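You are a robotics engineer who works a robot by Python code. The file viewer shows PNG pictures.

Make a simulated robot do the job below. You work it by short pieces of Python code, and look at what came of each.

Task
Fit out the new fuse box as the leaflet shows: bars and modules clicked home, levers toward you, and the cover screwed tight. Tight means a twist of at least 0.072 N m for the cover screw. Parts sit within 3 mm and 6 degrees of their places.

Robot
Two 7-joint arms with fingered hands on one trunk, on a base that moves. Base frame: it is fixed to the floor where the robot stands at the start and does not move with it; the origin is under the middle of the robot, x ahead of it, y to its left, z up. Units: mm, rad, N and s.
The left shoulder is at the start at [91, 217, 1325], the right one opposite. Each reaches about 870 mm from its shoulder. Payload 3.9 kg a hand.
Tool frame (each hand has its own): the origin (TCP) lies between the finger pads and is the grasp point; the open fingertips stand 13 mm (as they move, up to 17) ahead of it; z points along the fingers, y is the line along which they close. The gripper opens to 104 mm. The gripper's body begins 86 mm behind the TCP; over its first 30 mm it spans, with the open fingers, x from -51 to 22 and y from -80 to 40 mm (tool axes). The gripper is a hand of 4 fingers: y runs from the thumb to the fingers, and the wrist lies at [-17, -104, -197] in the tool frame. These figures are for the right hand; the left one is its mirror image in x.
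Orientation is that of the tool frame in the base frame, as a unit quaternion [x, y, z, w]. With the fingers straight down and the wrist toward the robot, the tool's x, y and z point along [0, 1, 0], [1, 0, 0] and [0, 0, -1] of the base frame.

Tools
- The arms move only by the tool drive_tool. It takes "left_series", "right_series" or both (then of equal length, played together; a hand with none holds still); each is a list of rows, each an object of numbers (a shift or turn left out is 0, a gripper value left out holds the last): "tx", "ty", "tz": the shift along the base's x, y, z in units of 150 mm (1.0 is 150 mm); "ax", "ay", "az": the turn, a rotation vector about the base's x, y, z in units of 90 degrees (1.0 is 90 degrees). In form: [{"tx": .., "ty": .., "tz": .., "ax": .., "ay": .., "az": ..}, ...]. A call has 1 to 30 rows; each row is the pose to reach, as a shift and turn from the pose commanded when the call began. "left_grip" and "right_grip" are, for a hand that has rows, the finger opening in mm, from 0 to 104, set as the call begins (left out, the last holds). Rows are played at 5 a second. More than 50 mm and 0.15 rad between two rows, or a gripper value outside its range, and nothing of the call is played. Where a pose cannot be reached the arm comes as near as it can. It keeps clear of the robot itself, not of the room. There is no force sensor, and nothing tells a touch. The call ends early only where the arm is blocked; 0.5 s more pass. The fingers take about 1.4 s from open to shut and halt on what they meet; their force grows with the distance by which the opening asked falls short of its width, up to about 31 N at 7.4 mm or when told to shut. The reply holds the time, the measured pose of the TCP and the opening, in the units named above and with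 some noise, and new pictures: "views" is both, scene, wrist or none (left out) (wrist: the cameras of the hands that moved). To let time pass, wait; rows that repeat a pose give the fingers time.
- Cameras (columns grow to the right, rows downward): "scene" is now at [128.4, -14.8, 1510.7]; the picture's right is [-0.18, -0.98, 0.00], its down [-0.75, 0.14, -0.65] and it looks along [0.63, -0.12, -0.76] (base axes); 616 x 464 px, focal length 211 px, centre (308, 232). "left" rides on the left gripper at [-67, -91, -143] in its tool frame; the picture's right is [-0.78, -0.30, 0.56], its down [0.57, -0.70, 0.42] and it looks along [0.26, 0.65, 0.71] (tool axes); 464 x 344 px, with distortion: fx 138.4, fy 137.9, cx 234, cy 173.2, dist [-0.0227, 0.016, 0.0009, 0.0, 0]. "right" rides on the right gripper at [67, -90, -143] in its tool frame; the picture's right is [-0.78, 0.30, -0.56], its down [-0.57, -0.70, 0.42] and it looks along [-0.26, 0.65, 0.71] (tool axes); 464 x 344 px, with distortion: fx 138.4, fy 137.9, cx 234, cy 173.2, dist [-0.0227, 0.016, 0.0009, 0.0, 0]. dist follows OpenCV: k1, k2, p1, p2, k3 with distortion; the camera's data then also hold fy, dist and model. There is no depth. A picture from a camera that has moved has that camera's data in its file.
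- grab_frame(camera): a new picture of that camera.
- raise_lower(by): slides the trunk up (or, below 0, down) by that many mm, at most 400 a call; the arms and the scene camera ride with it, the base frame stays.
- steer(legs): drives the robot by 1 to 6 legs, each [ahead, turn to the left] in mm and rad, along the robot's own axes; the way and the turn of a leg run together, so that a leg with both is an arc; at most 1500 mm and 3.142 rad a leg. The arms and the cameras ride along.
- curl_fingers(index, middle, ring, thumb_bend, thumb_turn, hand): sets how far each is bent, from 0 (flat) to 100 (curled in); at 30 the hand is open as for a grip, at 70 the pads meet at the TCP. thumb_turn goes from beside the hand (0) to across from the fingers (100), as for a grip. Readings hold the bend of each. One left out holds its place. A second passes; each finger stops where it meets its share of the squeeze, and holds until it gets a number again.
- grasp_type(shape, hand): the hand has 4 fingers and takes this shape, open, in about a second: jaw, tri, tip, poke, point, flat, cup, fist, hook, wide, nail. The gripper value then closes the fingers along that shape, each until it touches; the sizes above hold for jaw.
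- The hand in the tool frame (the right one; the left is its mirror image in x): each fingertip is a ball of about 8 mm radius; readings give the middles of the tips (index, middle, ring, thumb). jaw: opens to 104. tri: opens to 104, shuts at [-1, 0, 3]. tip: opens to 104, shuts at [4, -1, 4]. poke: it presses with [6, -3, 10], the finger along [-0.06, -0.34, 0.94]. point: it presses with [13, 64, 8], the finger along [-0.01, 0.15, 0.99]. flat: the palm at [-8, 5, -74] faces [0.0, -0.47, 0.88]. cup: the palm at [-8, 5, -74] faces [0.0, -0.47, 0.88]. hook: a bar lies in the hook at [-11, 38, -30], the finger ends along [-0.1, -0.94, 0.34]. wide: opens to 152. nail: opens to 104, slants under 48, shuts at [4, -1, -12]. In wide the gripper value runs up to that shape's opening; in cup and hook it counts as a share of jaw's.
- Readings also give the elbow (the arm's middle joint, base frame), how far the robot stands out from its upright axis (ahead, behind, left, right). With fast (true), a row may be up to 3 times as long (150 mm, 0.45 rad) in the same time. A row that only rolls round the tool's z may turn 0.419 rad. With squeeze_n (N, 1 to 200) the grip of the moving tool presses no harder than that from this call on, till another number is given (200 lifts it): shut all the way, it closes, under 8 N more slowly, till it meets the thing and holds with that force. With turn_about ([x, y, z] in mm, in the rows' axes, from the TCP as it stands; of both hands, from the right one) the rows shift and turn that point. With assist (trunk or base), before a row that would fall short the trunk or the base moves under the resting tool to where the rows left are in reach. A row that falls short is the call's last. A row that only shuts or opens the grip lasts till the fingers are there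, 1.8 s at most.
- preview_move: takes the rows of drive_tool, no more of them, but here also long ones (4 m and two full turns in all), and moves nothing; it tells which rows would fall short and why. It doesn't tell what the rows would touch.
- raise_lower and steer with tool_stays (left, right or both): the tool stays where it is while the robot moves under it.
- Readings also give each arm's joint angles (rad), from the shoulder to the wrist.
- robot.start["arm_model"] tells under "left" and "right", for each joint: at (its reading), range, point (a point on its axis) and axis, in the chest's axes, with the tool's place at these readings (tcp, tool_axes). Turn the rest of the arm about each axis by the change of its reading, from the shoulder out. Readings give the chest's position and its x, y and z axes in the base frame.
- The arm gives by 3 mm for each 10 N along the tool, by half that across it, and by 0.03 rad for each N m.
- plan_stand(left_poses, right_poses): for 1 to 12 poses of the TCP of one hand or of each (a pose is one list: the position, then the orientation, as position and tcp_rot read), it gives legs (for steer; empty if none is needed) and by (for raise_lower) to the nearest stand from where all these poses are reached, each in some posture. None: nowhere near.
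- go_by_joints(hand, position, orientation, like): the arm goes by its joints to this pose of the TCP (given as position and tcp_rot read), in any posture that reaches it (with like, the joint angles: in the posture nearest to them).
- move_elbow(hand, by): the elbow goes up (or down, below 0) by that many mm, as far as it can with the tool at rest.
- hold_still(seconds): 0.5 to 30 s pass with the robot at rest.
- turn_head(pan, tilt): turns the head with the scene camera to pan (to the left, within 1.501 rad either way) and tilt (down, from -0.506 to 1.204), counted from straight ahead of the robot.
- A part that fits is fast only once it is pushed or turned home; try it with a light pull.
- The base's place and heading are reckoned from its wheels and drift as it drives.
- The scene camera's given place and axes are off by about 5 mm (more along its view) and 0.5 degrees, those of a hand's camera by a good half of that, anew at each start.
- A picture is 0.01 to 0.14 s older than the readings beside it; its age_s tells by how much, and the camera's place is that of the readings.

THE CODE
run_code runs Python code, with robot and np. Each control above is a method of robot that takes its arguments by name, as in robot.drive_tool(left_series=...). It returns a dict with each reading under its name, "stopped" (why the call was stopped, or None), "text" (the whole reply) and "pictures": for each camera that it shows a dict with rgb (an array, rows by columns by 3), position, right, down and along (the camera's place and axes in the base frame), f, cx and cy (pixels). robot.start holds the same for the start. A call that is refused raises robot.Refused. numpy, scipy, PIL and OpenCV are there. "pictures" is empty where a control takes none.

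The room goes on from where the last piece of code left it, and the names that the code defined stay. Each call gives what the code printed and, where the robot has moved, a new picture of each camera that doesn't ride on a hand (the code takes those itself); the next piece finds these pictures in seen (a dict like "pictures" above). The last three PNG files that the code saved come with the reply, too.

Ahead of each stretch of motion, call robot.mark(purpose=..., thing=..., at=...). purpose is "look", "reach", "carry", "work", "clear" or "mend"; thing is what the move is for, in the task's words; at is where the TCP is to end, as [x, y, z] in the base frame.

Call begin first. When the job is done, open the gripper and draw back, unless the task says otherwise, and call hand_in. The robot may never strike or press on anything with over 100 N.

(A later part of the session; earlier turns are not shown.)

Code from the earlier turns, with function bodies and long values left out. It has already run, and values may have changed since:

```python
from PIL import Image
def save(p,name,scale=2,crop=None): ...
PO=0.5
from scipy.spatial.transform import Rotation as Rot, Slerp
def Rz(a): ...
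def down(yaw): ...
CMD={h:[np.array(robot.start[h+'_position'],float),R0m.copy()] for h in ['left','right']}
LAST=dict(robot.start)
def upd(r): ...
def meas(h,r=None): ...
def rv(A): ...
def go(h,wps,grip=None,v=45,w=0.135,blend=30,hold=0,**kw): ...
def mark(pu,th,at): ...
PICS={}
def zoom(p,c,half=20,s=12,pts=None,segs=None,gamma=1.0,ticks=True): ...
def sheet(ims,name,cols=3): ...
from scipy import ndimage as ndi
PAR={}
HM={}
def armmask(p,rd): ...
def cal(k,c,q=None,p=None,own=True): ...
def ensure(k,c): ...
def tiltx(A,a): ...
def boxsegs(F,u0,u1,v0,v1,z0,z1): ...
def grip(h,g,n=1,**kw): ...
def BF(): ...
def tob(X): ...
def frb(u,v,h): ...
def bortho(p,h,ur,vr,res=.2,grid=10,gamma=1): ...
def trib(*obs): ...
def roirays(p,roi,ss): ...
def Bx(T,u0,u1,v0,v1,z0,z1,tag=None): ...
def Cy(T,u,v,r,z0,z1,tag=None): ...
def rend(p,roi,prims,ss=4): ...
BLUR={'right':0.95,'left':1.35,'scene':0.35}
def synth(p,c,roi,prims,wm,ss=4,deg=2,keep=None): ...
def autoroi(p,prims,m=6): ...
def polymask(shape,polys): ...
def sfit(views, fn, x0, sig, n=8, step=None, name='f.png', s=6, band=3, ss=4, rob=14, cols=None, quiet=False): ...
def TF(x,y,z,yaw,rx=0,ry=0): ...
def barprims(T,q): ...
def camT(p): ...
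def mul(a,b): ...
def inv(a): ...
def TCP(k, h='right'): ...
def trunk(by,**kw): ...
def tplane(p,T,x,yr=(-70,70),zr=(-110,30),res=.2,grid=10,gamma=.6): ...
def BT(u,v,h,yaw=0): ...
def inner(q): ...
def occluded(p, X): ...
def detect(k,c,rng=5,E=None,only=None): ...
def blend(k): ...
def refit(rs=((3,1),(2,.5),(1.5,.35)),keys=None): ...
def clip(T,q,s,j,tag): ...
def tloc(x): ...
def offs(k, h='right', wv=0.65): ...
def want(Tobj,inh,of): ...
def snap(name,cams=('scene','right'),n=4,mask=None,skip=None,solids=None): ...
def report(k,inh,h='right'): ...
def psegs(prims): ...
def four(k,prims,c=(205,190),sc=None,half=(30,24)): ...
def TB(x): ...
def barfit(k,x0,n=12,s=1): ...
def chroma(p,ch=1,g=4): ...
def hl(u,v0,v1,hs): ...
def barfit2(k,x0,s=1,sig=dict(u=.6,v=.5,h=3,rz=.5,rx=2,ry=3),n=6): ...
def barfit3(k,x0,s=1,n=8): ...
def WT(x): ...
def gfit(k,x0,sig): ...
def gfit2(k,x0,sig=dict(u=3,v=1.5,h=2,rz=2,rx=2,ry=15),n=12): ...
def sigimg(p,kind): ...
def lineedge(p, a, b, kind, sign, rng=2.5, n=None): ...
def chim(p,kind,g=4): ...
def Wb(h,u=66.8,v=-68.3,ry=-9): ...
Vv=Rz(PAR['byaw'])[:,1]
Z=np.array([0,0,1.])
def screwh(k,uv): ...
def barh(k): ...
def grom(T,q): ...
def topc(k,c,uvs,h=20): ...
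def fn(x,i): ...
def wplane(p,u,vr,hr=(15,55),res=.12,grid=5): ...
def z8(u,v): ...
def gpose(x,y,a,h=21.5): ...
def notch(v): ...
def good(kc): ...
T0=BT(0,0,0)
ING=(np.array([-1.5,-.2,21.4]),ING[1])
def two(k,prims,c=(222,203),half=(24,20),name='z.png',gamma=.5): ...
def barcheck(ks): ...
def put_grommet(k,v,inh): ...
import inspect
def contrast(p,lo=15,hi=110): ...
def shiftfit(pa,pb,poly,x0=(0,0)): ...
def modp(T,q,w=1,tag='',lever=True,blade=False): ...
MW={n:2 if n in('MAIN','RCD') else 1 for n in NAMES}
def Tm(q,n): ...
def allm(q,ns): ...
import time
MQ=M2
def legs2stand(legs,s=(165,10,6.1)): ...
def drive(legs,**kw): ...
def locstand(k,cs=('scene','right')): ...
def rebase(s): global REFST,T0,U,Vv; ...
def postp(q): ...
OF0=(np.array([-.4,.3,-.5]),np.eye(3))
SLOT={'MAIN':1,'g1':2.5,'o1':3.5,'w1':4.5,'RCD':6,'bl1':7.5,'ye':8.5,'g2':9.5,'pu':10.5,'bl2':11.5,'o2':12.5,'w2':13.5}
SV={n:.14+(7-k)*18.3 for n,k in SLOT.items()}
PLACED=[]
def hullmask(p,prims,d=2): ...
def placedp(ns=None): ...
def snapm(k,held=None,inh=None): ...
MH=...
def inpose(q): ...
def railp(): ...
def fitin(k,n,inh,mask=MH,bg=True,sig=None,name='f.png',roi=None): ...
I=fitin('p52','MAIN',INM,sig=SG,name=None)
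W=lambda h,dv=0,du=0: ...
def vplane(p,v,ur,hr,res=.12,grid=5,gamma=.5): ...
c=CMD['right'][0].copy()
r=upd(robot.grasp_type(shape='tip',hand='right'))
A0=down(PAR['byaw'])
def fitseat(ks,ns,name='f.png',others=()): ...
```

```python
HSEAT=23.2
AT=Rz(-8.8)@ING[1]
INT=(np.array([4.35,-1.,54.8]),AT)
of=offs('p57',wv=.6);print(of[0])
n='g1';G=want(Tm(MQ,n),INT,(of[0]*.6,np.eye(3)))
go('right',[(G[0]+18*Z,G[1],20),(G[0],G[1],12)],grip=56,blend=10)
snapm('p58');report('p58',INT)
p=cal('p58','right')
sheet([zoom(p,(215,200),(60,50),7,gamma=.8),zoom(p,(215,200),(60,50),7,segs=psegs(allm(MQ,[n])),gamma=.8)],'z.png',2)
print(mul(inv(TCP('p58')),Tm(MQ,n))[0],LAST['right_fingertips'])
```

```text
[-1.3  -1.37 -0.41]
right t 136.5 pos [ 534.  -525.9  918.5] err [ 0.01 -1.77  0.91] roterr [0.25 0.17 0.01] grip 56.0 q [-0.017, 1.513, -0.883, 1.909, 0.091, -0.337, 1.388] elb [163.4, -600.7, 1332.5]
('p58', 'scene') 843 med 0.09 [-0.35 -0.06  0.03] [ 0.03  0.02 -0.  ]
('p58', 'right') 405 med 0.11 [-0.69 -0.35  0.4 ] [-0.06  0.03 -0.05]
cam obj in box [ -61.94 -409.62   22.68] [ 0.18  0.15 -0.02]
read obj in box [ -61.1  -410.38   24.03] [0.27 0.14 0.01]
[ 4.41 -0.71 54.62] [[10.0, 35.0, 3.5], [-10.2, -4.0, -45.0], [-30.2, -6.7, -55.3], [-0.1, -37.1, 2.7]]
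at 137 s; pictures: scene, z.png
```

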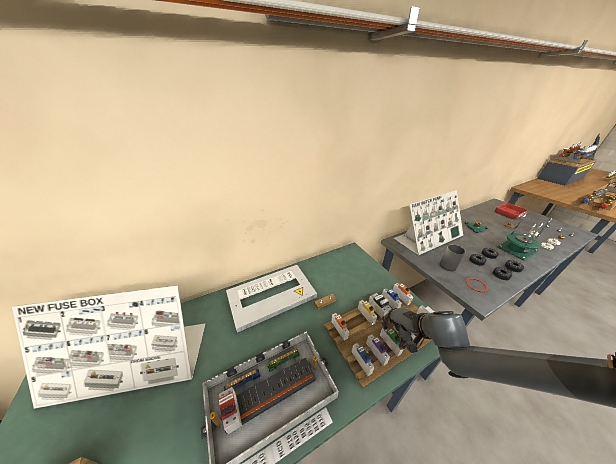

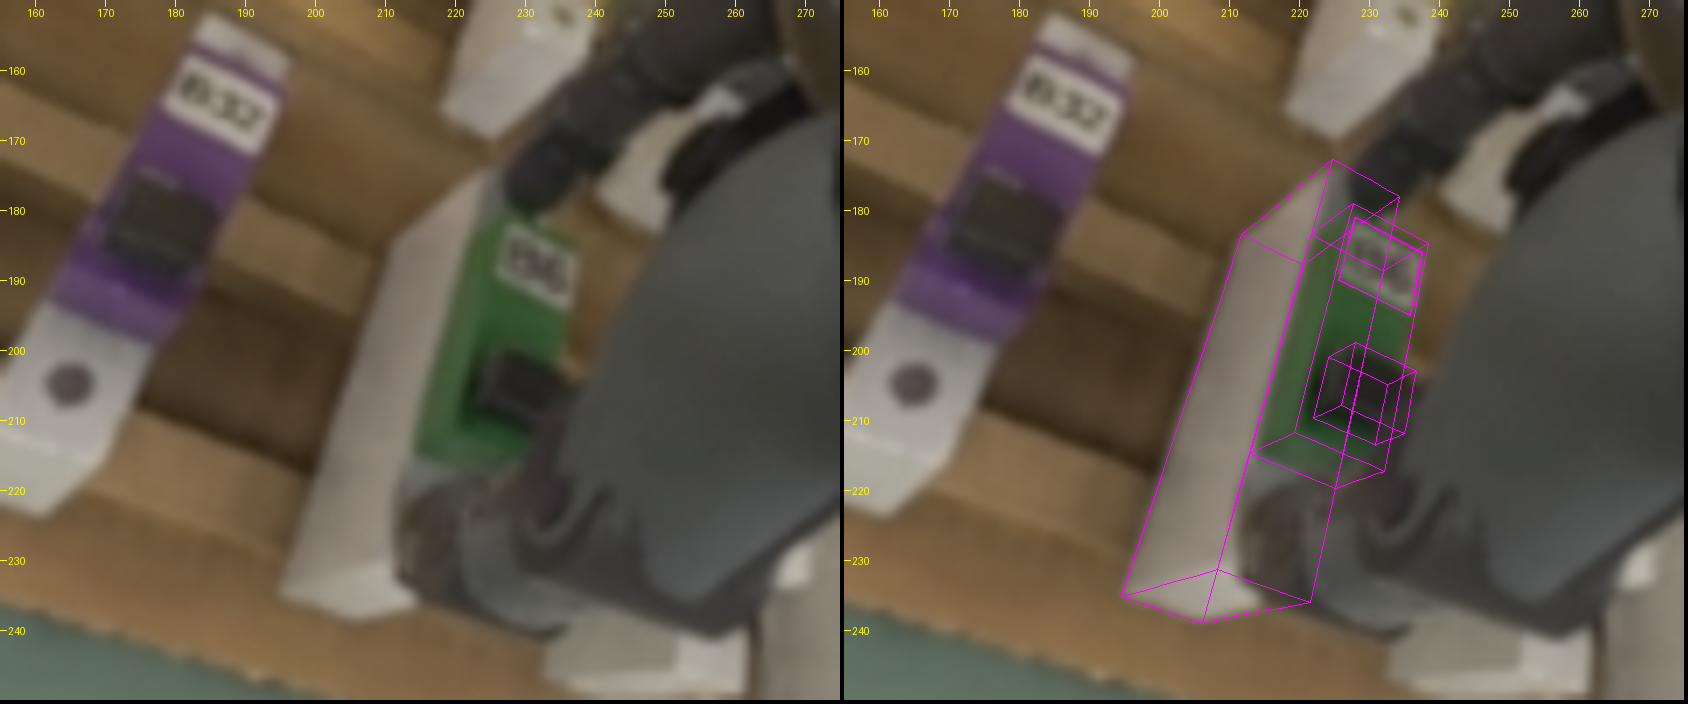

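```python
MT=[(225,179),(228,166),(248,145),(300,145),(300,244),(252,238),(227,237),(212,229),(212,217),(217,211),(229,211),(238,203),(243,190),(235,183)]
def carry(n,inh,via,of=OF0,dv=-4,h=41):
    H=want(BT(0,SV[n]+dv,h),inh,of);c=CMD['right'][0].copy()
    mark('carry',LABEL[n],H[0])
    return go('right',[(c+18*Z,None,20)]+[(frb(*x),None) for x in via]+[(H[0]+8*Z-8*Vv,H[1],35),(H[0],H[1],10)],blend=16)
LABEL={'MAIN':'MAIN module','RCD':'RCD module','g1':'green B6 module','g2':'green B6 module','o1':'orange B10 module','o2':'orange B10 module','w1':'white blank module','w2':'white blank module','bl1':'blue B16 module','bl2':'blue B16 module','ye':'yellow B20 module','pu':'purple B32 module'}
r=grip('right',0,squeeze_n=16);print(r['right_fingertips'])
INT2=(np.array([4.35,-.5,56.]),AT)
carry('g1',INT2,[(-61,-414,170),(-45,-270,168),(-10,-125,152),(0,40,118)])
k='p59';snapm(k,'g1',INT2)
SG=dict(x=2,y=1.5,z=.5,rx=1.5,ry=3,rz=3)
I=fitin(k,'g1',INT2,mask=MT,sig=SG)
p=cal(k,'right');pr=modp(mul(TCP(k),I),MQ,1,'m')+placedp()
sheet([zoom(p,(210,205),(60,55),7.5,gamma=.7),zoom(p,(210,205),(60,55),7.5,segs=psegs(pr),gamma=.7)],'z.png',2)
```

```text
right t 137.4 pos [ 534.2 -525.5  918.7] err [ 0.21 -1.37  1.11] roterr [ 0.08 -0.15  0.17] grip 42.0 q [-0.019, 1.51, -0.88, 1.908, 0.087, -0.335, 1.388] elb [163.4, -600.3, 1331.9]
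[[8.9, 26.8, 4.8], [-10.2, -4.0, -45.0], [-30.2, -6.7, -55.3], [-0.6, -31.9, 3.8]]
right t 141.0 pos [537.5 -32.7 936.5] err [-1.45  0.6  -0.69] roterr [0.09 0.17 0.01] grip 37.7 q [0.478, 0.3, -1.405, 1.817, -0.138, -1.503, 1.489] elb [321.4, -375.1, 1124.1]
('p59', 'scene') 566 med 0.10 [-0.16  0.06  0.01] [0.03 0.02 0.01]
('p59', 'right') 517 med 0.09 [-0.35  0.25 -0.63] [-0.08 -0.07 -0.14]
x=2.20(0.54), y=0.15(0.36), z=56.02(0.40), rx=-0.63(0.44), ry=-2.30(0.61), rz=-7.31(0.31) rms [8.0]
g1 in box [-1.8  76.37 40.69] [-2.28 -0.19 -1.46] target v 82.49
at 141 s; pictures: scene, f.png, z.png
```

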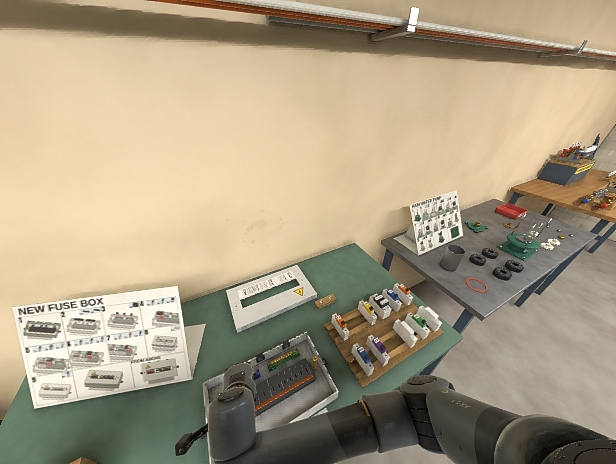

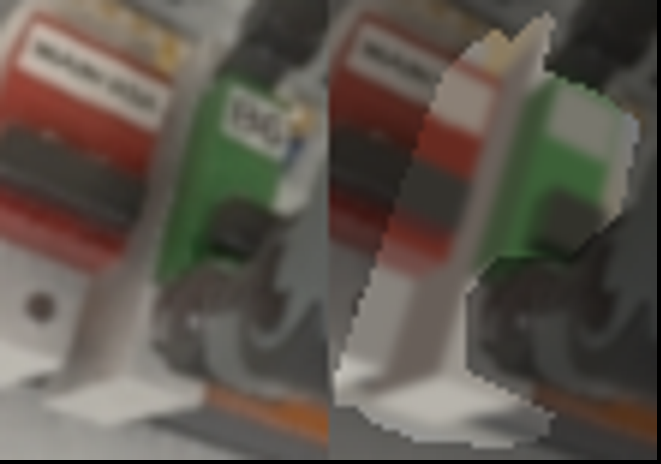

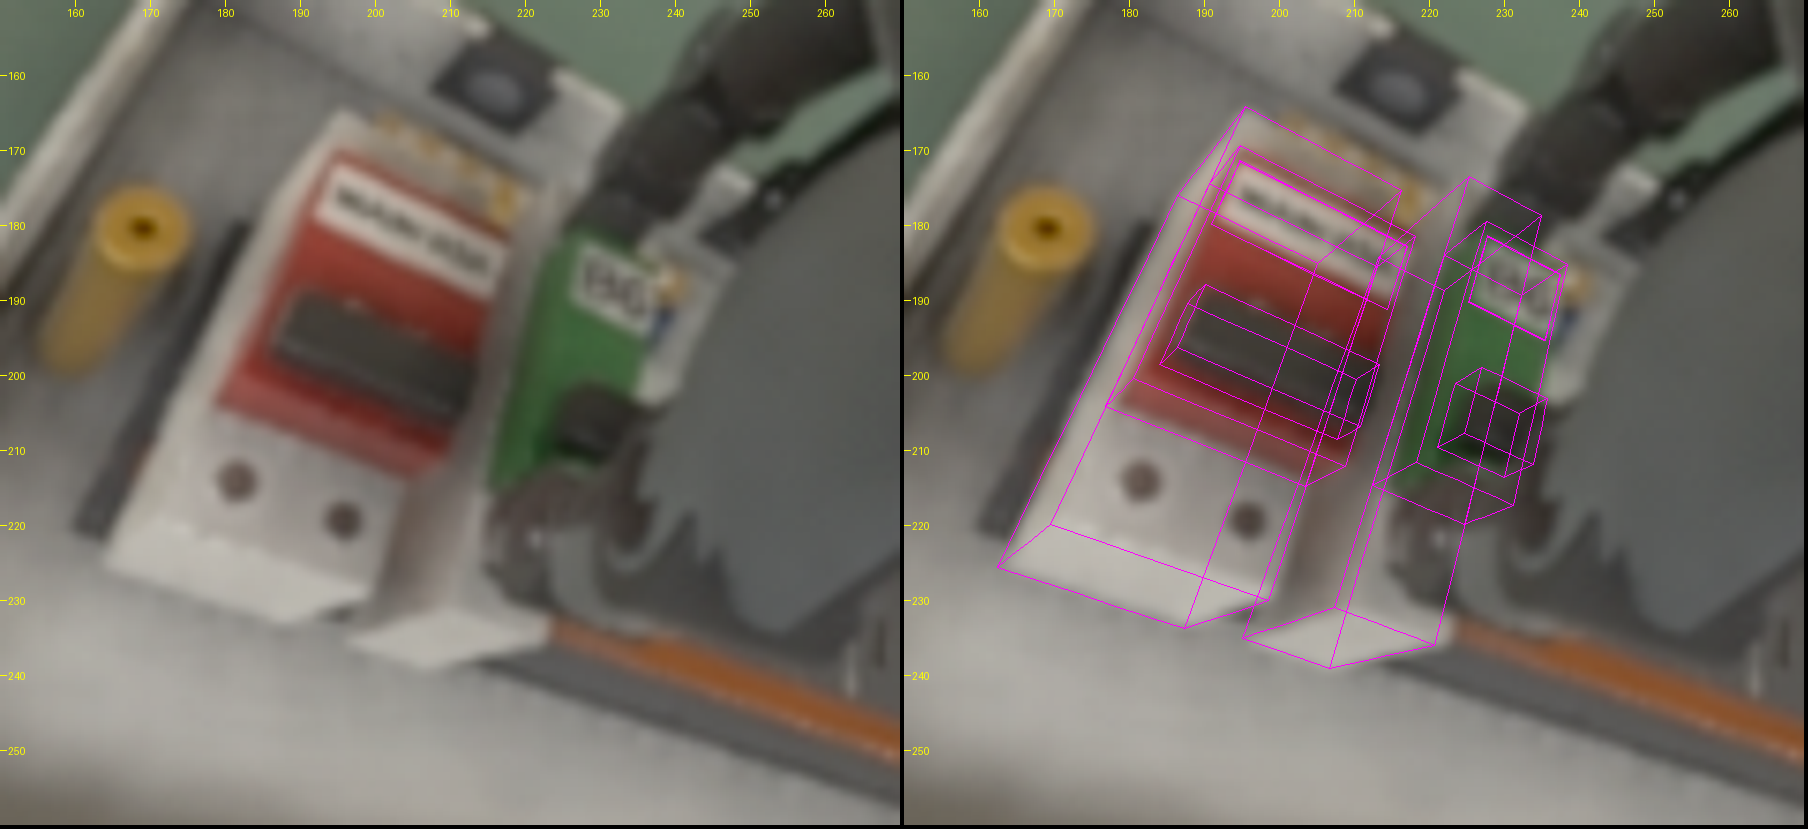

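```python
def coverage(p,c,roi,prims,ss=4):
    ids,n=rend(p,roi,prims,ss);H,W=roi[3]-roi[1],roi[2]-roi[0]
    r,cc=np.indices(ids.shape);cov=np.bincount((((r//ss)*W+cc//ss)*(n+1)+ids+1).ravel(),minlength=H*W*(n+1)).reshape(H,W,n+1).astype(np.float32)/ss**2
    return ndi.gaussian_filter(cov,(BLUR[c],BLUR[c],0),mode='nearest')
TS=9;HW=np.outer(*[np.hanning(TS+2)[1:-1]]*2).ravel()
def tiles(w,st=3):
    H,W=w.shape;I=np.arange(H*W).reshape(H,W);o=[]
    for y in range(0,H-TS+1,st):
        for x in range(0,W-TS+1,st):
            i=I[y:y+TS,x:x+TS].ravel()
            if (w.ravel()[i]*HW).sum()>4:o.append(i)
    return np.array(o)
def lres(cov,img,w,TI,sel):
    B=np.take_along_axis(cov.reshape(-1,cov.shape[2])[TI],sel[:,None,:],2).astype(float);Y=img.reshape(-1,3)[TI];ww=(w.ravel()[TI]*np.sqrt(HW))[...,None]
    mu=(Y*ww**2).sum(1,keepdims=True)/((ww**2).sum(1,keepdims=True)+1e-9);Y=Y-mu
    Bw=B*ww;co=np.linalg.solve(Bw.transpose(0,2,1)@Bw+.03*np.eye(B.shape[2]),Bw.transpose(0,2,1)@(Y*ww))
    return (B@co-Y),ww,co
def lfit(views,fn,x0,sig,n=6,step=None,name=None,ss=4,rob=8,quiet=False,cols=2,dep=None):
    x=dict(x0);names=list(sig);V=[]
    for p,c,mk,roi in views:
        roi=list(roi);w=1.-mk[roi[1]:roi[3],roi[0]:roi[2]];V.append((p,c,roi,w,p['rgb'][roi[1]:roi[3],roi[0]:roi[2]].astype(float),tiles(w)))
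    def rr(xx,i,S):
        p,c,roi,w,img,TI=V[i];r,ww,co=lres(coverage(p,c,roi,fn(xx,i),ss),img,S[i][1],TI,S[i][0]);return np.r_[(r*ww).ravel(),(np.sqrt(.03)*co).ravel()]
    for it in range(n+1):
        S=[];shows=[]
        for i,(p,c,roi,w,img,TI) in enumerate(V):
            cov=coverage(p,c,roi,fn(x,i),ss);sel=np.argsort(-cov.reshape(-1,cov.shape[2])[TI].sum(1),1)[:,:9]
            r,ww,co=lres(cov,img,w,TI,sel);den=np.bincount(TI.ravel(),np.tile(HW,len(TI)),w.size)+1e-9
            e=np.stack([np.bincount(TI.ravel(),(r[...,j]*HW).ravel(),w.size)/den for j in range(3)],1).reshape(img.shape)
            S.append((sel,w/np.sqrt(1+ndi.uniform_filter((e**2).mean(2),3)/rob**2)));shows.append(e)
        if it==n:break
        R=[rr(x,i,S) for i in range(len(V))];r0=np.concatenate(R);off=np.cumsum([0]+[len(a) for a in R]);J=np.zeros((len(r0),len(names)))
        for j,k in enumerate(names):
            h=(step or {}).get(k,.4)
            for i in range(len(V)):
                if dep and not dep(k,i):continue
                J[off[i]:off[i+1],j]=(rr({**x,k:x[k]+h},i,S)-rr({**x,k:x[k]-h},i,S))/(2*h)
        s2=28.**2;pr=np.array([1/sig[k]**2 for k in names]);Hs=J.T@J/s2+np.diag(pr)
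        dx=-np.linalg.solve(Hs,J.T@r0/s2+pr*np.array([x[k]-x0[k] for k in names]))
        for k,d_ in zip(names,dx):x[k]+=float(np.clip(d_*1.2,-1.5,1.5))
    sd=np.sqrt(np.diag(np.linalg.inv(Hs)))
    if not quiet: print(', '.join(f'{k}={x[k]:.2f}({e:.2f})' for k,e in zip(names,sd)),'rms',[round(float(np.sqrt((e[v[3]>0]**2).mean())),1) for e,v in zip(shows,V)],'last',round(float(np.abs(dx).max()),2))
    if name:
        ims=[]
        for v,e in zip(V,shows):
            a=v[4];im=np.concatenate([a,np.where((v[3]>0)[...,None],a+e,a*.4),128+4*e*v[3][...,None]],1);im=(255*np.clip(im/255,0,1)**.8).astype(np.uint8);z=min(950/im.shape[1],460/im.shape[0])
            ims.append(Image.fromarray(im).resize((int(im.shape[1]*z),int(im.shape[0]*z)),Image.BICUBIC))
        sheet(ims,name,cols)
    return x
def modp(T,q,w=1,tag='',lever=True,blade=False):
    W=(q['W']+(w-1)*q.get('W2',18.3))/2;L=q['L']/2;N=q['N']/2;Wn=W-q['dn']
    o=[Bx(T,-L,L,-W,W,0,q['Hb'],'b'+tag),Bx(T,-N,N,-Wn,Wn,q['Hb']-.01,q['Hn'],'n'+tag)]
    if lever:
        lw=W-q['dl'];o+=[Bx(T,q['lu']-q['lL']/2,q['lu']+q['lL']/2,-lw,lw,q['Hn']-.01,q['Hl'],'l'+tag)]
        lw=W-q['dw'];o+=[Bx(T,q['tu']-q['tL']/2,q['tu']+q['tL']/2,-lw,lw,q['Hn']-.01,q['Hn']+.05,'t'+tag)]
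        lw=W-q['dw']-1.3;o+=[Bx(T,q['tu']-3.3,q['tu']+3.3,-lw,lw,q['Hn'],q['Hn']+.1,'x'+tag)]
        for vv in([0] if w==1 else[-9.,9.]):
            for s_ in(-1,1):o+=[Cy(T,s_*q.get('su',32),vv,q.get('sr',3.3),q['Hb']-.01,q['Hb']+.1,'s'+tag)]
    if blade: o+=[Bx(T,-q['bl']/2,q['bl']/2,-q['bw']/2,q['bw']/2,-q['bh'],.01,'k'+tag)]
    return o
def shiftp(pr,d): return [(t,c+d,A,hs,g) for t,c,A,hs,g in pr]
MO=[(224,177),(228,164),(248,145),(300,145),(300,250),(225,246),(208,236),(208,223),(216,216),(229,216),(238,202),(243,191),(238,184),(228,183)]
MO51=[(224,177),(230,160),(248,145),(300,145),(300,250),(225,250),(209,236),(209,226),(217,218),(229,217),(238,202),(243,191),(238,187)]
H57=[(222,178),(230,160),(270,130),(464,130),(464,344),(310,344),(300,215),(262,243),(222,241),(209,230),(211,217),(228,212),(236,192)]
cv=[('p58',['g1','pu'],[MO]),('p51',['MAIN','o1'],[MO51]),('p57',['bl1','pu','g1','o1'],[H57]),('p20',['o1','bl1'],[])]
views=[]
for k,ns,mk in cv:
    p=cal(k,'right');pr=allm(MQ,ns);m=np.maximum(polymask(p['rgb'].shape,mk) if mk else 0,1-hullmask(p,pr,3));views.append((p,'right',m,autoroi(p,pr,6)))
X0=dict(MQ,su=32,sr=3.3,W2=18.3);sig={k:1.5 for k in['W','W2','L','N','Hb','Hn','Hl','h0','lu','lL','dl','tu','tL','dw','su','sr']}
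for i in range(len(cv)):
    for a in'xyz':X0[f'{i}{a}']=0.;sig[f'{i}{a}']=.4
t0=time.time()
XS=lfit(views,lambda q,i:shiftp(allm(q,cv[i][1]+(['MAIN','pu'] if i==3 else [])),T0[1]@[q[f'{i}x'],q[f'{i}y'],q[f'{i}z']]),X0,sig,n=4,ss=3,name='f.png',dep=lambda k,i:not k[0].isdigit() or int(k[0])==i);print(time.time()-t0)
```

```text
W=17.28(0.04), W2=17.98(0.18), L=81.46(0.10), N=44.04(0.12), Hb=43.46(0.10), Hn=59.50(0.10), Hl=67.80(0.15), h0=21.68(0.23), lu=-13.54(0.09), lL=9.83(0.17), dl=2.45(0.07), tu=13.10(0.07), tL=11.71(0.12), dw=0.62(0.06), su=31.47(0.07), sr=3.28(0.06), 0x=-0.10(0.08), 0y=-0.41(0.04), 0z=-0.12(0.23), 1x=0.22(0.10), 1y=0.19(0.04), 1z=-0.12(0.23), 2x=0.05(0.06), 2y=-0.20(0.03), 2z=-0.28(0.22), 3x=0.64(0.15), 3y=0.51(0.10), 3z=0.44(0.22) rms [4.1, 3.9, 4.3, 4.2] last 0.08
54.50932836532593
at 141 s; pictures: f.png
```

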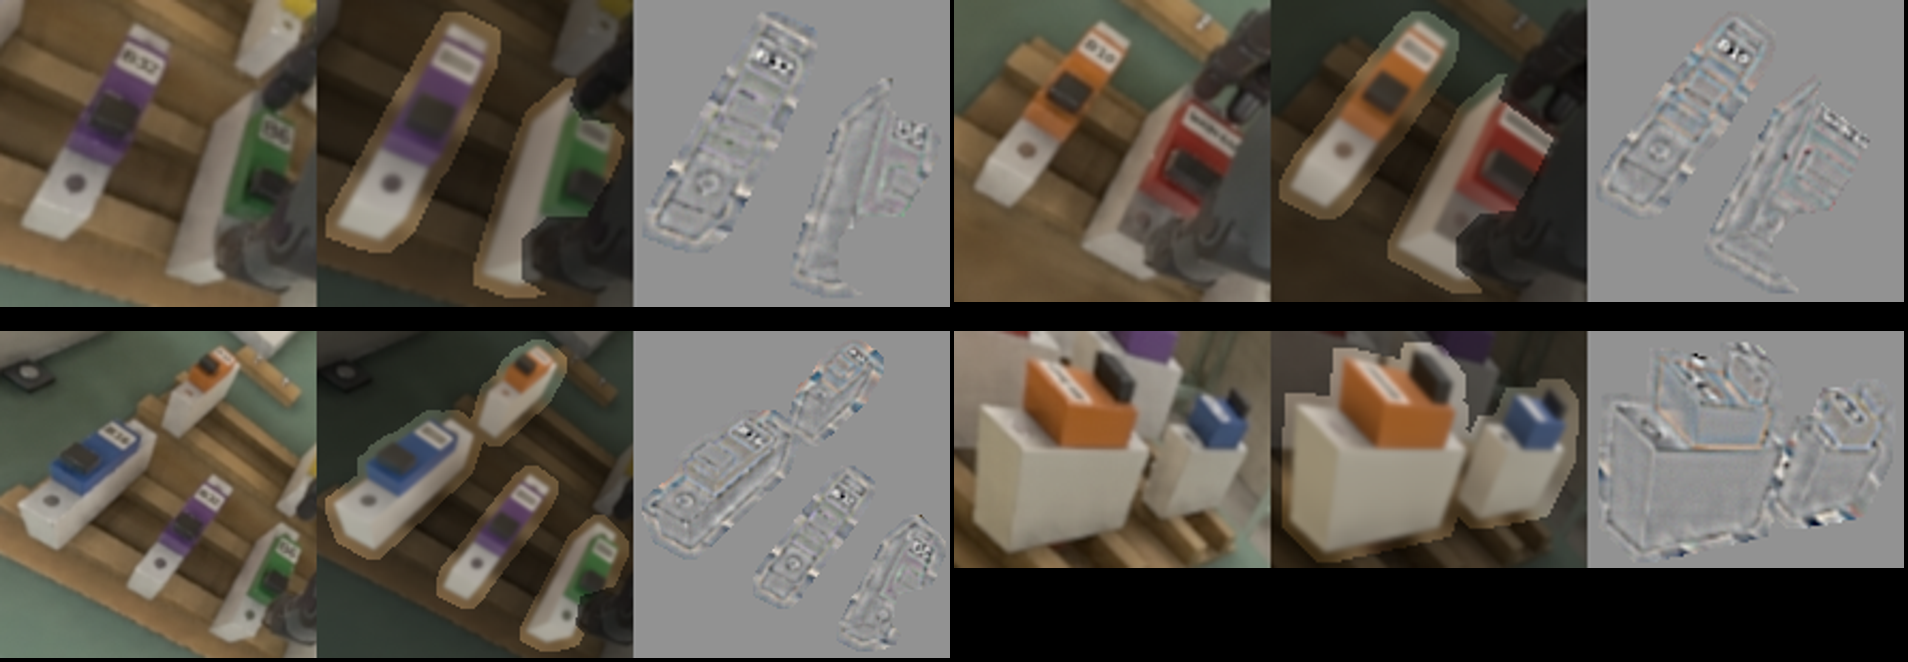

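```python
MQ={k:v for k,v in XS.items() if not k[0].isdigit()}
POS={'MAIN':[0.3,109.4,22.]}
def placedp(ns=None): 
    o=[]
    for n in (PLACED if ns is None else ns): o+=modp(BT(*POS.get(n,[0,SV[n],HSEAT])),MQ,MW[n],n,n[0]!='w')
    return o
def fitin(k,n,inh,mask=MT,bg=True,sig=None,name='f.png',nb=True,quiet=False):
    p=cal(k,'right');T=TCP(k);x0=dict(x=inh[0][0],y=inh[0][1],z=inh[0][2],**dict(zip(['rx','ry','rz'],np.degrees(rv(inh[1]@ING[1].T)))))
    prevn=[m for m in PLACED if SLOT[m]<SLOT[n]][-2:] if bg else []
    sig=dict(sig or SG)
    if prevn and nb:
        m_=prevn[-1];P=POS.get(m_,[0,SV[m_],HSEAT]);x0.update(nu=P[0],nv=P[1],nh=P[2]);sig.update(nu=.6,nv=.6,nh=.3)
        NB=lambda q:modp(BT(q['nu'],q['nv'],q['nh']),MQ,MW[m_],m_,m_[0]!='w');B=railp()+placedp(prevn[:-1])
    else: NB=lambda q:[];B=(railp()+placedp(prevn)) if bg else []
    mp=lambda q:modp(mul(T,inpose(q)),MQ,MW[n],'held',n[0]!='w')+NB(q)
    roi=autoroi(p,mp(x0),6)
    m=np.maximum(polymask(p['rgb'].shape,[mask]),1-hullmask(p,mp(x0),3))
    q=lfit([(p,'right',m,roi)],lambda q,i:mp(q)+B,x0,sig,n=6,name=name,step=dict(rx=.6,ry=.6,rz=.6),quiet=quiet)
    I=inpose(q);b=mul(T,I);print(k,n,'in box',tob(b[0]),np.degrees(rv(Rz(-PAR['byaw'])@b[1])),'target v %.2f'%SV[n])
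    return I
for k in['p52','p53','p54','p55']:
    fitin(k,'MAIN',(np.array([-1,0,56.]),ING[1]),mask=MH,sig=dict(x=2,y=2,z=2,rx=1.5,ry=1.5,rz=1.5),name=None)
INT2=(np.array([4.35,-.5,56.5]),AT)
I=fitin('p59','g1',INT2,sig=dict(x=2,y=1.5,z=1,rx=1.5,ry=3,rz=3))
I58=fitin('p58','g1',INT2,mask=MO,bg=False,sig=dict(x=2,y=1.5,z=1,rx=1.5,ry=3,rz=3),name=None)
```

```text
x=-0.51(0.11), y=-0.11(0.13), z=56.57(0.26), rx=0.06(0.19), ry=0.14(0.14), rz=-0.33(0.13) rms [4.0] last 0.02
p52 MAIN in box [ -1.73 110.65  43.62] [0.01 0.38 0.37] target v 109.94
x=-0.33(0.12), y=0.47(0.18), z=56.50(0.28), rx=-0.49(0.24), ry=0.33(0.16), rz=-0.41(0.15) rms [4.0] last 0.03
p53 MAIN in box [ -0.15 109.66  24.52] [ 0.85 -0.02  0.53] target v 109.94
x=-1.47(0.12), y=0.15(0.17), z=55.97(0.28), rx=-0.05(0.23), ry=-0.31(0.16), rz=-0.67(0.15) rms [4.1] last 0.06
p54 MAIN in box [  0.08 109.66  23.26] [0.51 0.1  0.64] target v 109.94
x=-0.74(0.12), y=0.56(0.17), z=56.50(0.28), rx=-0.36(0.23), ry=0.16(0.16), rz=-0.64(0.15) rms [4.1] last 0.02
p55 MAIN in box [  0.06 109.6   23.32] [0.6  0.16 0.68] target v 109.94
x=1.73(0.51), y=-0.75(0.32), z=55.90(0.50), rx=-0.43(0.41), ry=-2.49(0.57), rz=-7.48(0.34), nu=0.32(0.09), nv=109.53(0.06), nh=22.94(0.17) rms [4.4] last 0.13
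p59 g1 in box [-2.76 76.04 40.82] [-2.46  0.02 -1.3 ] target v 82.49
x=3.69(0.18), y=-0.28(0.24), z=56.98(0.56), rx=0.24(0.36), ry=-0.09(0.24), rz=-8.79(0.23) rms [3.2] last 0.68
p58 g1 in box [ -61.34 -410.37   20.5 ] [ 0.11  0.4  -0.03] target v 82.49
at 141 s; pictures: f.png
```

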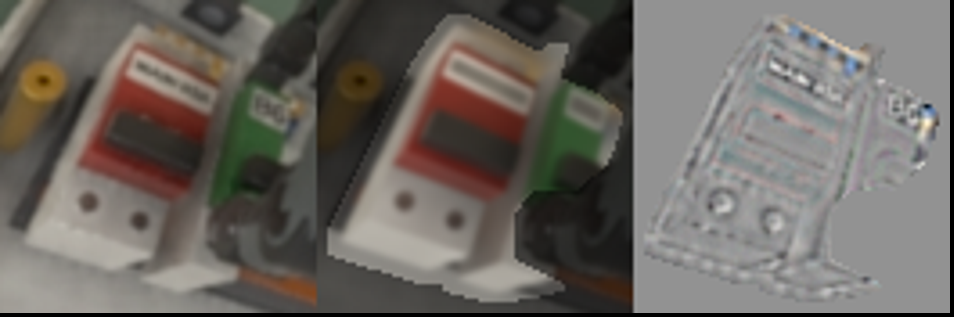

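```python
ims=[]
for k,I_ in(('p58',I58),('p59',I)):
    p=cal(k,'right');pr=modp(mul(TCP(k),I_),MQ,1,'m')[:3]
    ims+=[zoom(p,(217,206),(26,37),9,gamma=.7),zoom(p,(217,206),(26,37),9,segs=psegs(pr),gamma=.7)]
sheet(ims,'z.png',4);print(LAST['right_fingertips'])
```

```text
[[9.1, 24.2, 4.1], [-11.3, -2.4, -56.3], [-30.3, -4.1, -64.4], [-0.2, -29.2, 3.4]]
at 141 s; pictures: z.png
```

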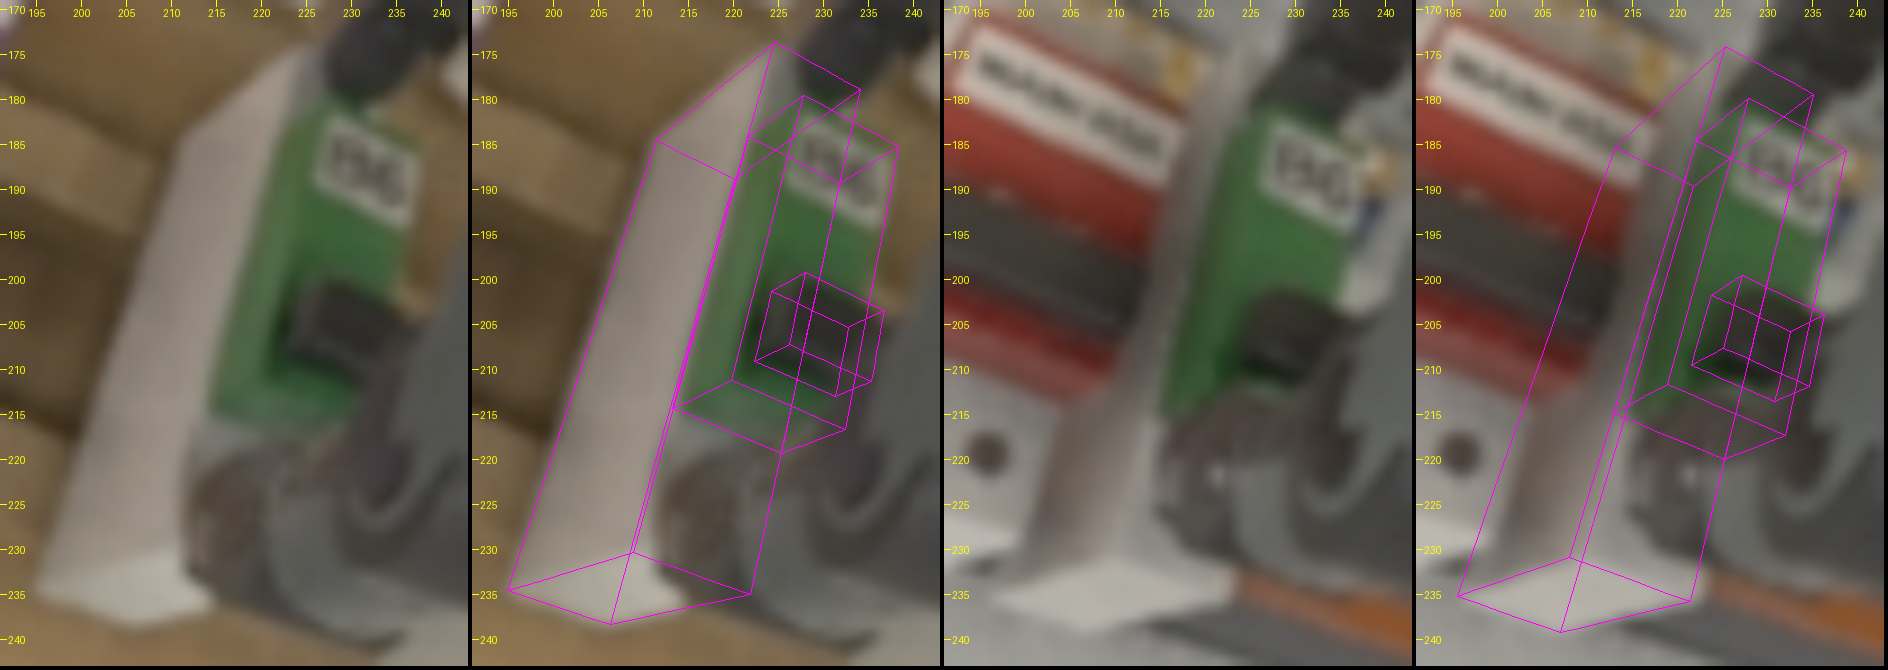

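```python
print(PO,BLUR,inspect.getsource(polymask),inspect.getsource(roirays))
MT=[(224,179),(227,166),(248,145),(300,145),(300,240),(252,236),(232,235),(224,232),(217,231),(213,226),(213,219),(217,215),(221,212),(229,212),(234,207),(238,202),(243,190),(235,183)]
I=fitin('p59','g1',INT2,mask=MT,sig=dict(x=2,y=1.5,z=1,rx=1.5,ry=3,rz=3),nb=False,name='g.png')
I=fitin('p59','g1',(np.array([1.5,-.5,56.5]),Rot.from_rotvec(np.radians([0,-2,-10.5])).as_matrix()@ING[1]),mask=MT,sig=dict(x=2,y=1.5,z=1,rx=1.5,ry=3,rz=3),nb=False)
p=cal('p59','right');pr=modp(mul(TCP('p59'),I),MQ,1,'m')[:4]
sheet([zoom(p,(217,206),(26,37),12,gamma=.7),zoom(p,(217,206),(26,37),12,segs=psegs(pr),gamma=.7)],'z.png',2)
```

```text
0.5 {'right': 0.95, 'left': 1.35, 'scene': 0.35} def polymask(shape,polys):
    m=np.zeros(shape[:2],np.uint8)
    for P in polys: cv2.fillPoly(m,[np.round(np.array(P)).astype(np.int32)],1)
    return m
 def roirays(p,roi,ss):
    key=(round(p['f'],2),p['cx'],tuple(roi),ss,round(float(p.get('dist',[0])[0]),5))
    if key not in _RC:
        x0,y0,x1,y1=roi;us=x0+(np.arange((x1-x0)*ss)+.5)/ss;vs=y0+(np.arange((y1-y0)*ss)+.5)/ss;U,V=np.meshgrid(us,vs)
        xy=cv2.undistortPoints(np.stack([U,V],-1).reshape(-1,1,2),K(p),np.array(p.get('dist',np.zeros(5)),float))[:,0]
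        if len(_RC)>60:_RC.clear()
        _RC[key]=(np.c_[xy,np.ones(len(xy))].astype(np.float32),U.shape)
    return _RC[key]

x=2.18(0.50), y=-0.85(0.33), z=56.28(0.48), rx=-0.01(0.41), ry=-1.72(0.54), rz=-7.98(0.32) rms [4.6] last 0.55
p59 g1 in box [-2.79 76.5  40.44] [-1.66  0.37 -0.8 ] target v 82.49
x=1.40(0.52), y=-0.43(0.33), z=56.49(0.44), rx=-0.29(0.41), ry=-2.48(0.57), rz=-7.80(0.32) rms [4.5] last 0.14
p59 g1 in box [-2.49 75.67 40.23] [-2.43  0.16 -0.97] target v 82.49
at 141 s; pictures: g.png, f.png, z.png
```

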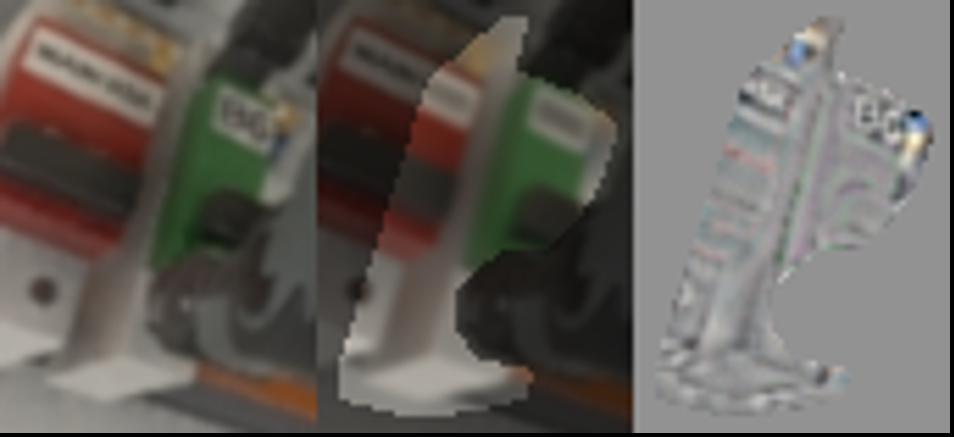

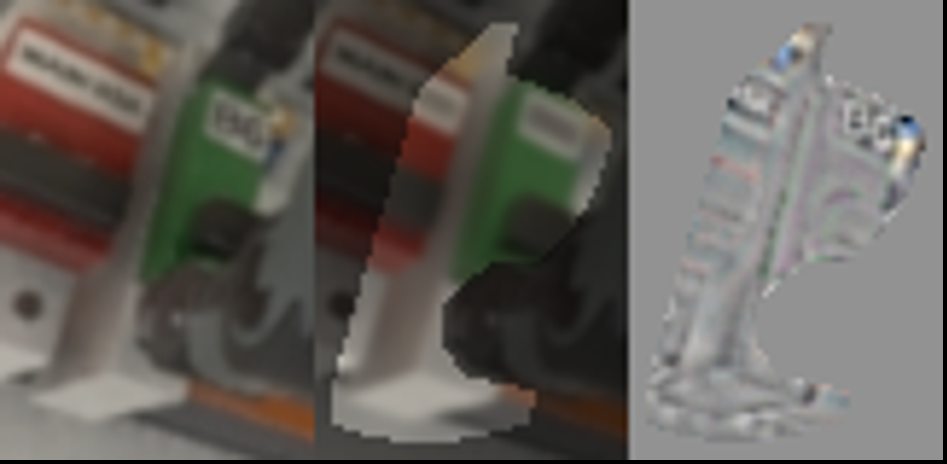

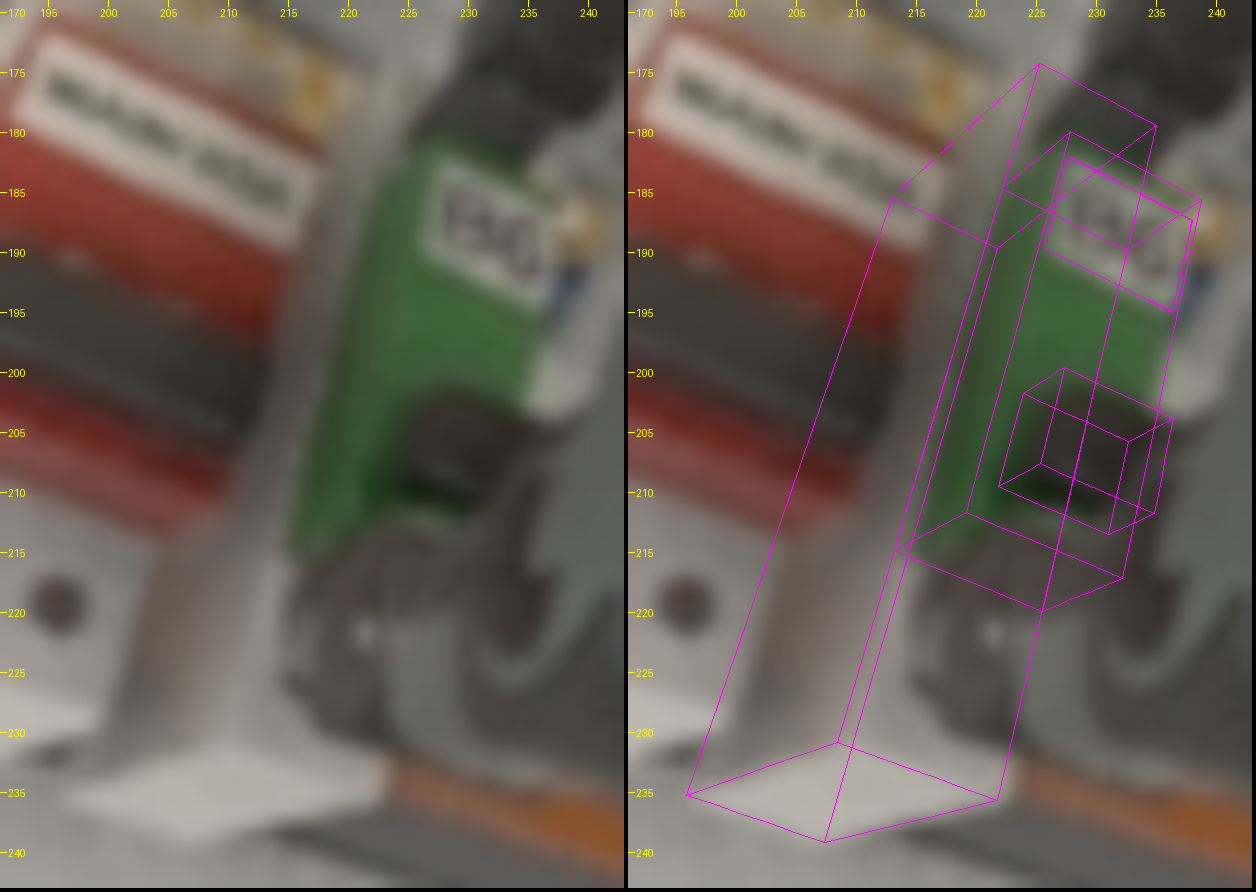

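```python
GY,GX=[a.ravel()/4. for a in np.mgrid[-4:5,-4:5]]
CW=np.array([[.577,.577,.577],[.707*1.6,-.707*1.6,0],[.408*1.6,.408*1.6,-.816*1.6]])
def lres(cov,img,w,TI,sel):
    B=np.take_along_axis(cov.reshape(-1,cov.shape[2])[TI],sel[:,None,:],2).astype(float);Y=img.reshape(-1,3)[TI];ww=(w.ravel()[TI]*np.sqrt(HW))[...,None]
    mu=(Y*ww**2).sum(1,keepdims=True)/((ww**2).sum(1,keepdims=True)+1e-9);Y=Y-mu
    B=np.concatenate([B,B[...,:4]*GX[None,:,None]*GS,B[...,:4]*GY[None,:,None]*GS],2)
    Bw=B*ww;co=np.linalg.solve(Bw.transpose(0,2,1)@Bw+.03*np.eye(B.shape[2]),Bw.transpose(0,2,1)@(Y*ww))
    return (B@co-Y)@CW.T,ww,co
GS=.5
for I0 in(INT2,(np.array([1.5,-.5,56.5]),Rot.from_rotvec(np.radians([0,-1,-10.5])).as_matrix()@ING[1])):
    I=fitin('p59','g1',I0,mask=MT,sig=dict(x=2,y=1.5,z=1,rx=1.5,ry=3,rz=3),nb=True)
I58=fitin('p58','g1',INT2,mask=MO,bg=False,sig=dict(x=2,y=1.5,z=1,rx=1.5,ry=3,rz=3),name=None)
p=cal('p59','right');pr=modp(mul(TCP('p59'),I),MQ,1,'m')[:4]
sheet([zoom(p,(217,206),(26,37),12,gamma=.7),zoom(p,(217,206),(26,37),12,segs=psegs(pr),gamma=.7)],'z.png',2)
```

```text
x=2.47(0.54), y=-0.72(0.37), z=56.65(0.54), rx=0.09(0.48), ry=-1.07(0.62), rz=-9.05(0.46), nu=0.35(0.12), nv=109.47(0.08), nh=22.73(0.21) rms [2.9] last 0.13
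p59 g1 in box [-2.62 76.77 40.07] [-1.    0.43  0.27] target v 82.49
x=2.03(0.58), y=-0.44(0.38), z=56.77(0.55), rx=-0.11(0.47), ry=-1.50(0.64), rz=-8.95(0.45), nu=0.36(0.12), nv=109.46(0.08), nh=22.71(0.21) rms [2.9] last 0.13
p59 g1 in box [-2.41 76.29 39.95] [-1.44  0.27  0.17] target v 82.49
x=4.24(0.24), y=-0.76(0.29), z=56.23(0.64), rx=0.12(0.46), ry=0.11(0.34), rz=-8.71(0.33) rms [2.1] last 0.15
p58 g1 in box [ -61.73 -409.76   21.25] [ 0.3   0.27 -0.11] target v 82.49
at 141 s; pictures: f.png, z.png
```

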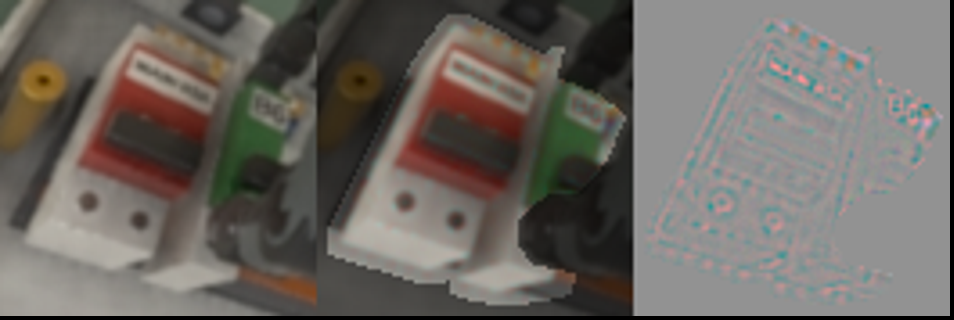

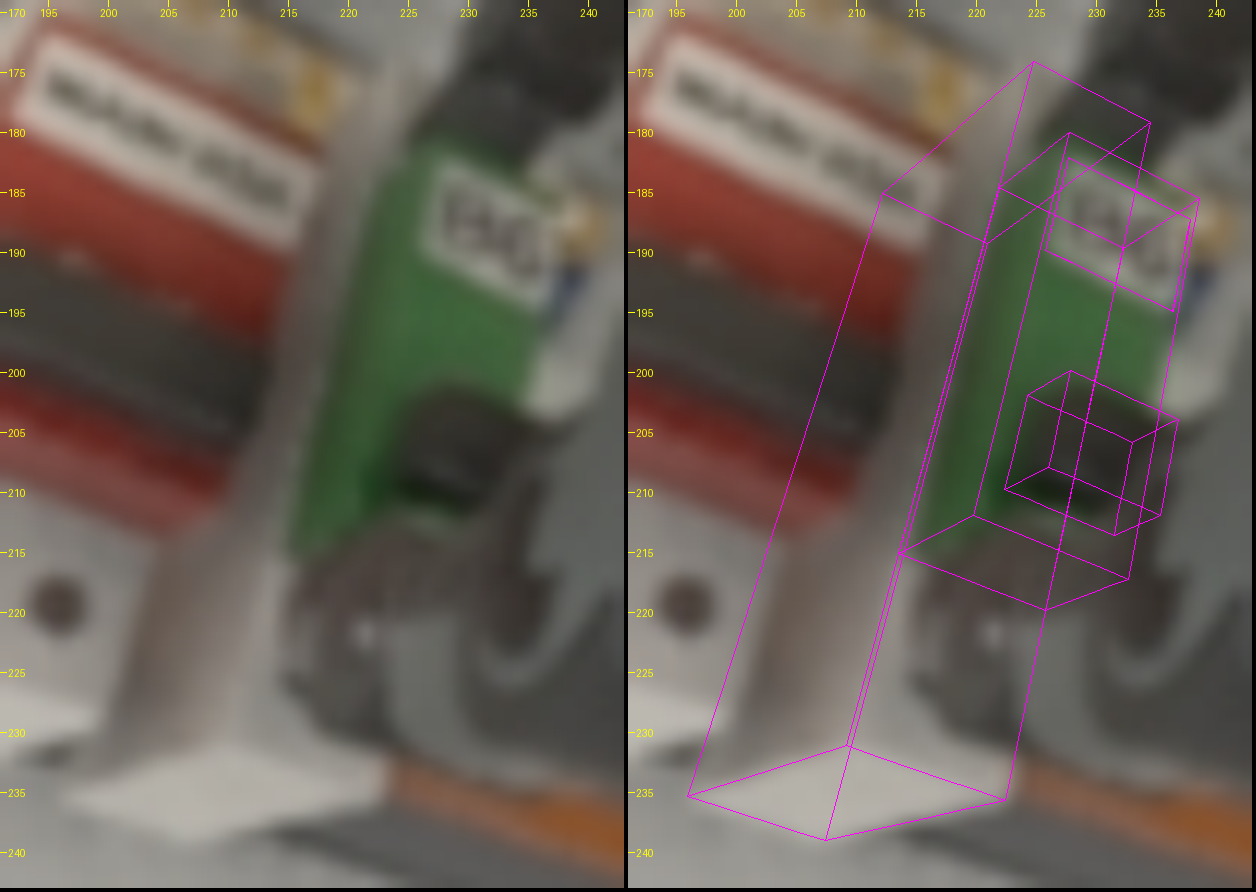

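```python
HSEAT=22.9;POS['MAIN']=[.3,109.5,22.9,.5]
I=inpose(dict(x=2.5,y=-.6,z=56.5,rx=0,ry=-1.,rz=-9.2))
def insert(k,n,I,press=14.5,dv=0,du=0):
    of=offs(k,wv=.85);W=lambda h:want(BT(du,SV[n]+dv,h),I,of)
    e0=meas('right')[0][2]-CMD['right'][0][2]
    mark('work',LABEL[n],W(HSEAT)[0])
    r=go('right',[W(38.5)+(4,),W(29.5)+(4,)],blend=8)
    e=meas('right')[0][2]-CMD['right'][0][2]
    if e>.5*(e0+of[0][2])+2.0: print('RESISTS',e,e0,of[0]);return False
    r=go('right',[W(23)+(4,),W(press)+(3,)],blend=4,hold=1)
    print('module by readings',tob(mul(meas('right'),I)[0]),'force ~%.0f N'%(3.3*(meas('right')[0][2]-CMD['right'][0][2]-of[0][2])),r['right_fingertips'])
    return True
ok=insert('p59','g1',I)
snapm('p60','g1',I);SG=dict(x=2,y=1.5,z=1.5,rx=1.5,ry=2,rz=2);I2=fitin('p60','g1',I)
```

```text
right t 142.3 pos [540.1 -28.8 925.9] err [-0.32 -0.43 -0.51] roterr [-0.15 -0.04 -0.06] grip 37.4 q [0.471, 0.288, -1.41, 1.778, -0.154, -1.47, 1.511] elb [319.2, -369.2, 1123.2]
right t 143.5 pos [539.6 -28.6 919.3] err [-0.82 -0.23  7.89] roterr [ 0.18  0.12 -0.06] grip 37.6 q [0.464, 0.283, -1.412, 1.751, -0.159, -1.443, 1.518] elb [318.2, -372.2, 1121.2]
module by readings [ 1.41 82.03 23.17] force ~29 N [[9.1, 24.2, 4.1], [-11.3, -1.7, -57.6], [-30.3, -4.1, -64.4], [-0.2, -29.2, 3.4]]
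('p60', 'scene') 590 med 0.10 [-0.18  0.02 -0.11] [0.04 0.02 0.01]
('p60', 'right') 471 med 0.11 [-0.97 -0.53 -0.12] [-0.07 -0.07 -0.03]
x=1.26(0.73), y=-0.57(0.43), z=56.63(0.65), rx=0.46(0.51), ry=-1.42(0.72), rz=-9.65(0.56), nu=0.10(0.12), nv=109.58(0.08), nh=23.38(0.20) rms [3.1] last 0.31
p60 g1 in box [ 0.07 81.54 22.83] [-0.17  0.42  0.38] target v 82.49
at 144 s; pictures: scene, f.png
```

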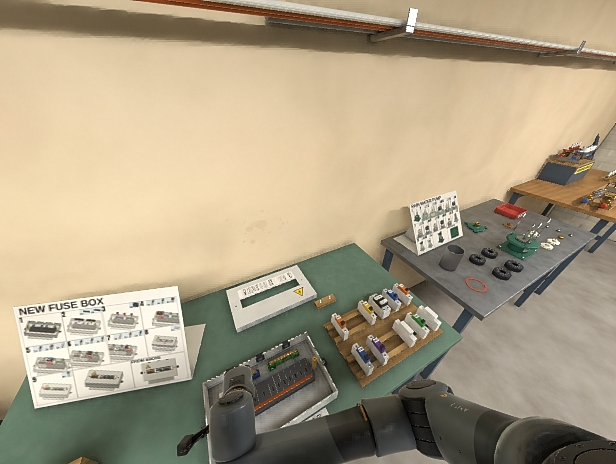

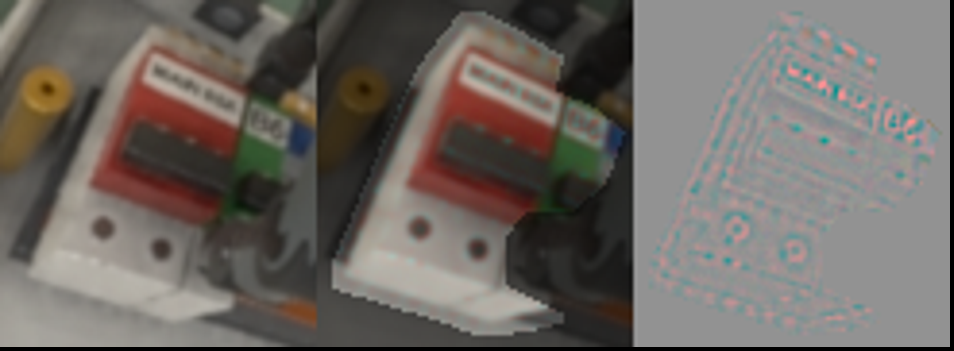

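```python
def pull(k,n,I,mask=None):
    c=CMD['right'][0].copy();e=meas('right')[0][2]-c[2]+.6
    r=go('right',[(c+e*Z,None,e/2.5),(c+(e+7)*Z,None,3.5)],blend=2,grip=34,squeeze_n=3)
    snapm(k,n,I);J=fitin(k,n,(I[0]+[0,0,4],I[1]),mask=mask or MT,sig=dict(x=2,y=2,z=4,rx=.7,ry=1,rz=1.5))
    b=tob(mul(TCP(k),J)[0]);print('TCP h',tob(TCP(k)[0])[2],'HOLDS' if b[2]<24.6 else 'CAME UP?');return b
b=pull('p61','g1',I)
```

```text
right t 145.0 pos [539.7 -30.8 925.5] err [-0.72 -2.43 -1.4 ] roterr [-0.23  0.05  0.1 ] grip 39.3 q [0.476, 0.29, -1.415, 1.78, -0.148, -1.471, 1.518] elb [317.3, -371.1, 1120.3]
('p61', 'scene') 576 med 0.09 [-0.27  0.1  -0.09] [0.04 0.02 0.02]
('p61', 'right') 473 med 0.12 [-0.53 -0.96 -1.03] [-0.07 -0.08 -0.03]
x=1.87(0.58), y=-0.23(0.39), z=63.38(0.59), rx=0.17(0.41), ry=-1.21(0.55), rz=-9.25(0.40), nu=0.17(0.12), nv=109.56(0.08), nh=23.17(0.20) rms [3.2] last 0.14
p61 g1 in box [ 0.29 81.34 22.65] [-0.41  0.15  0.05] target v 82.49
TCP h 85.9950955440937 HOLDS
at 145 s; pictures: scene, f.png
```

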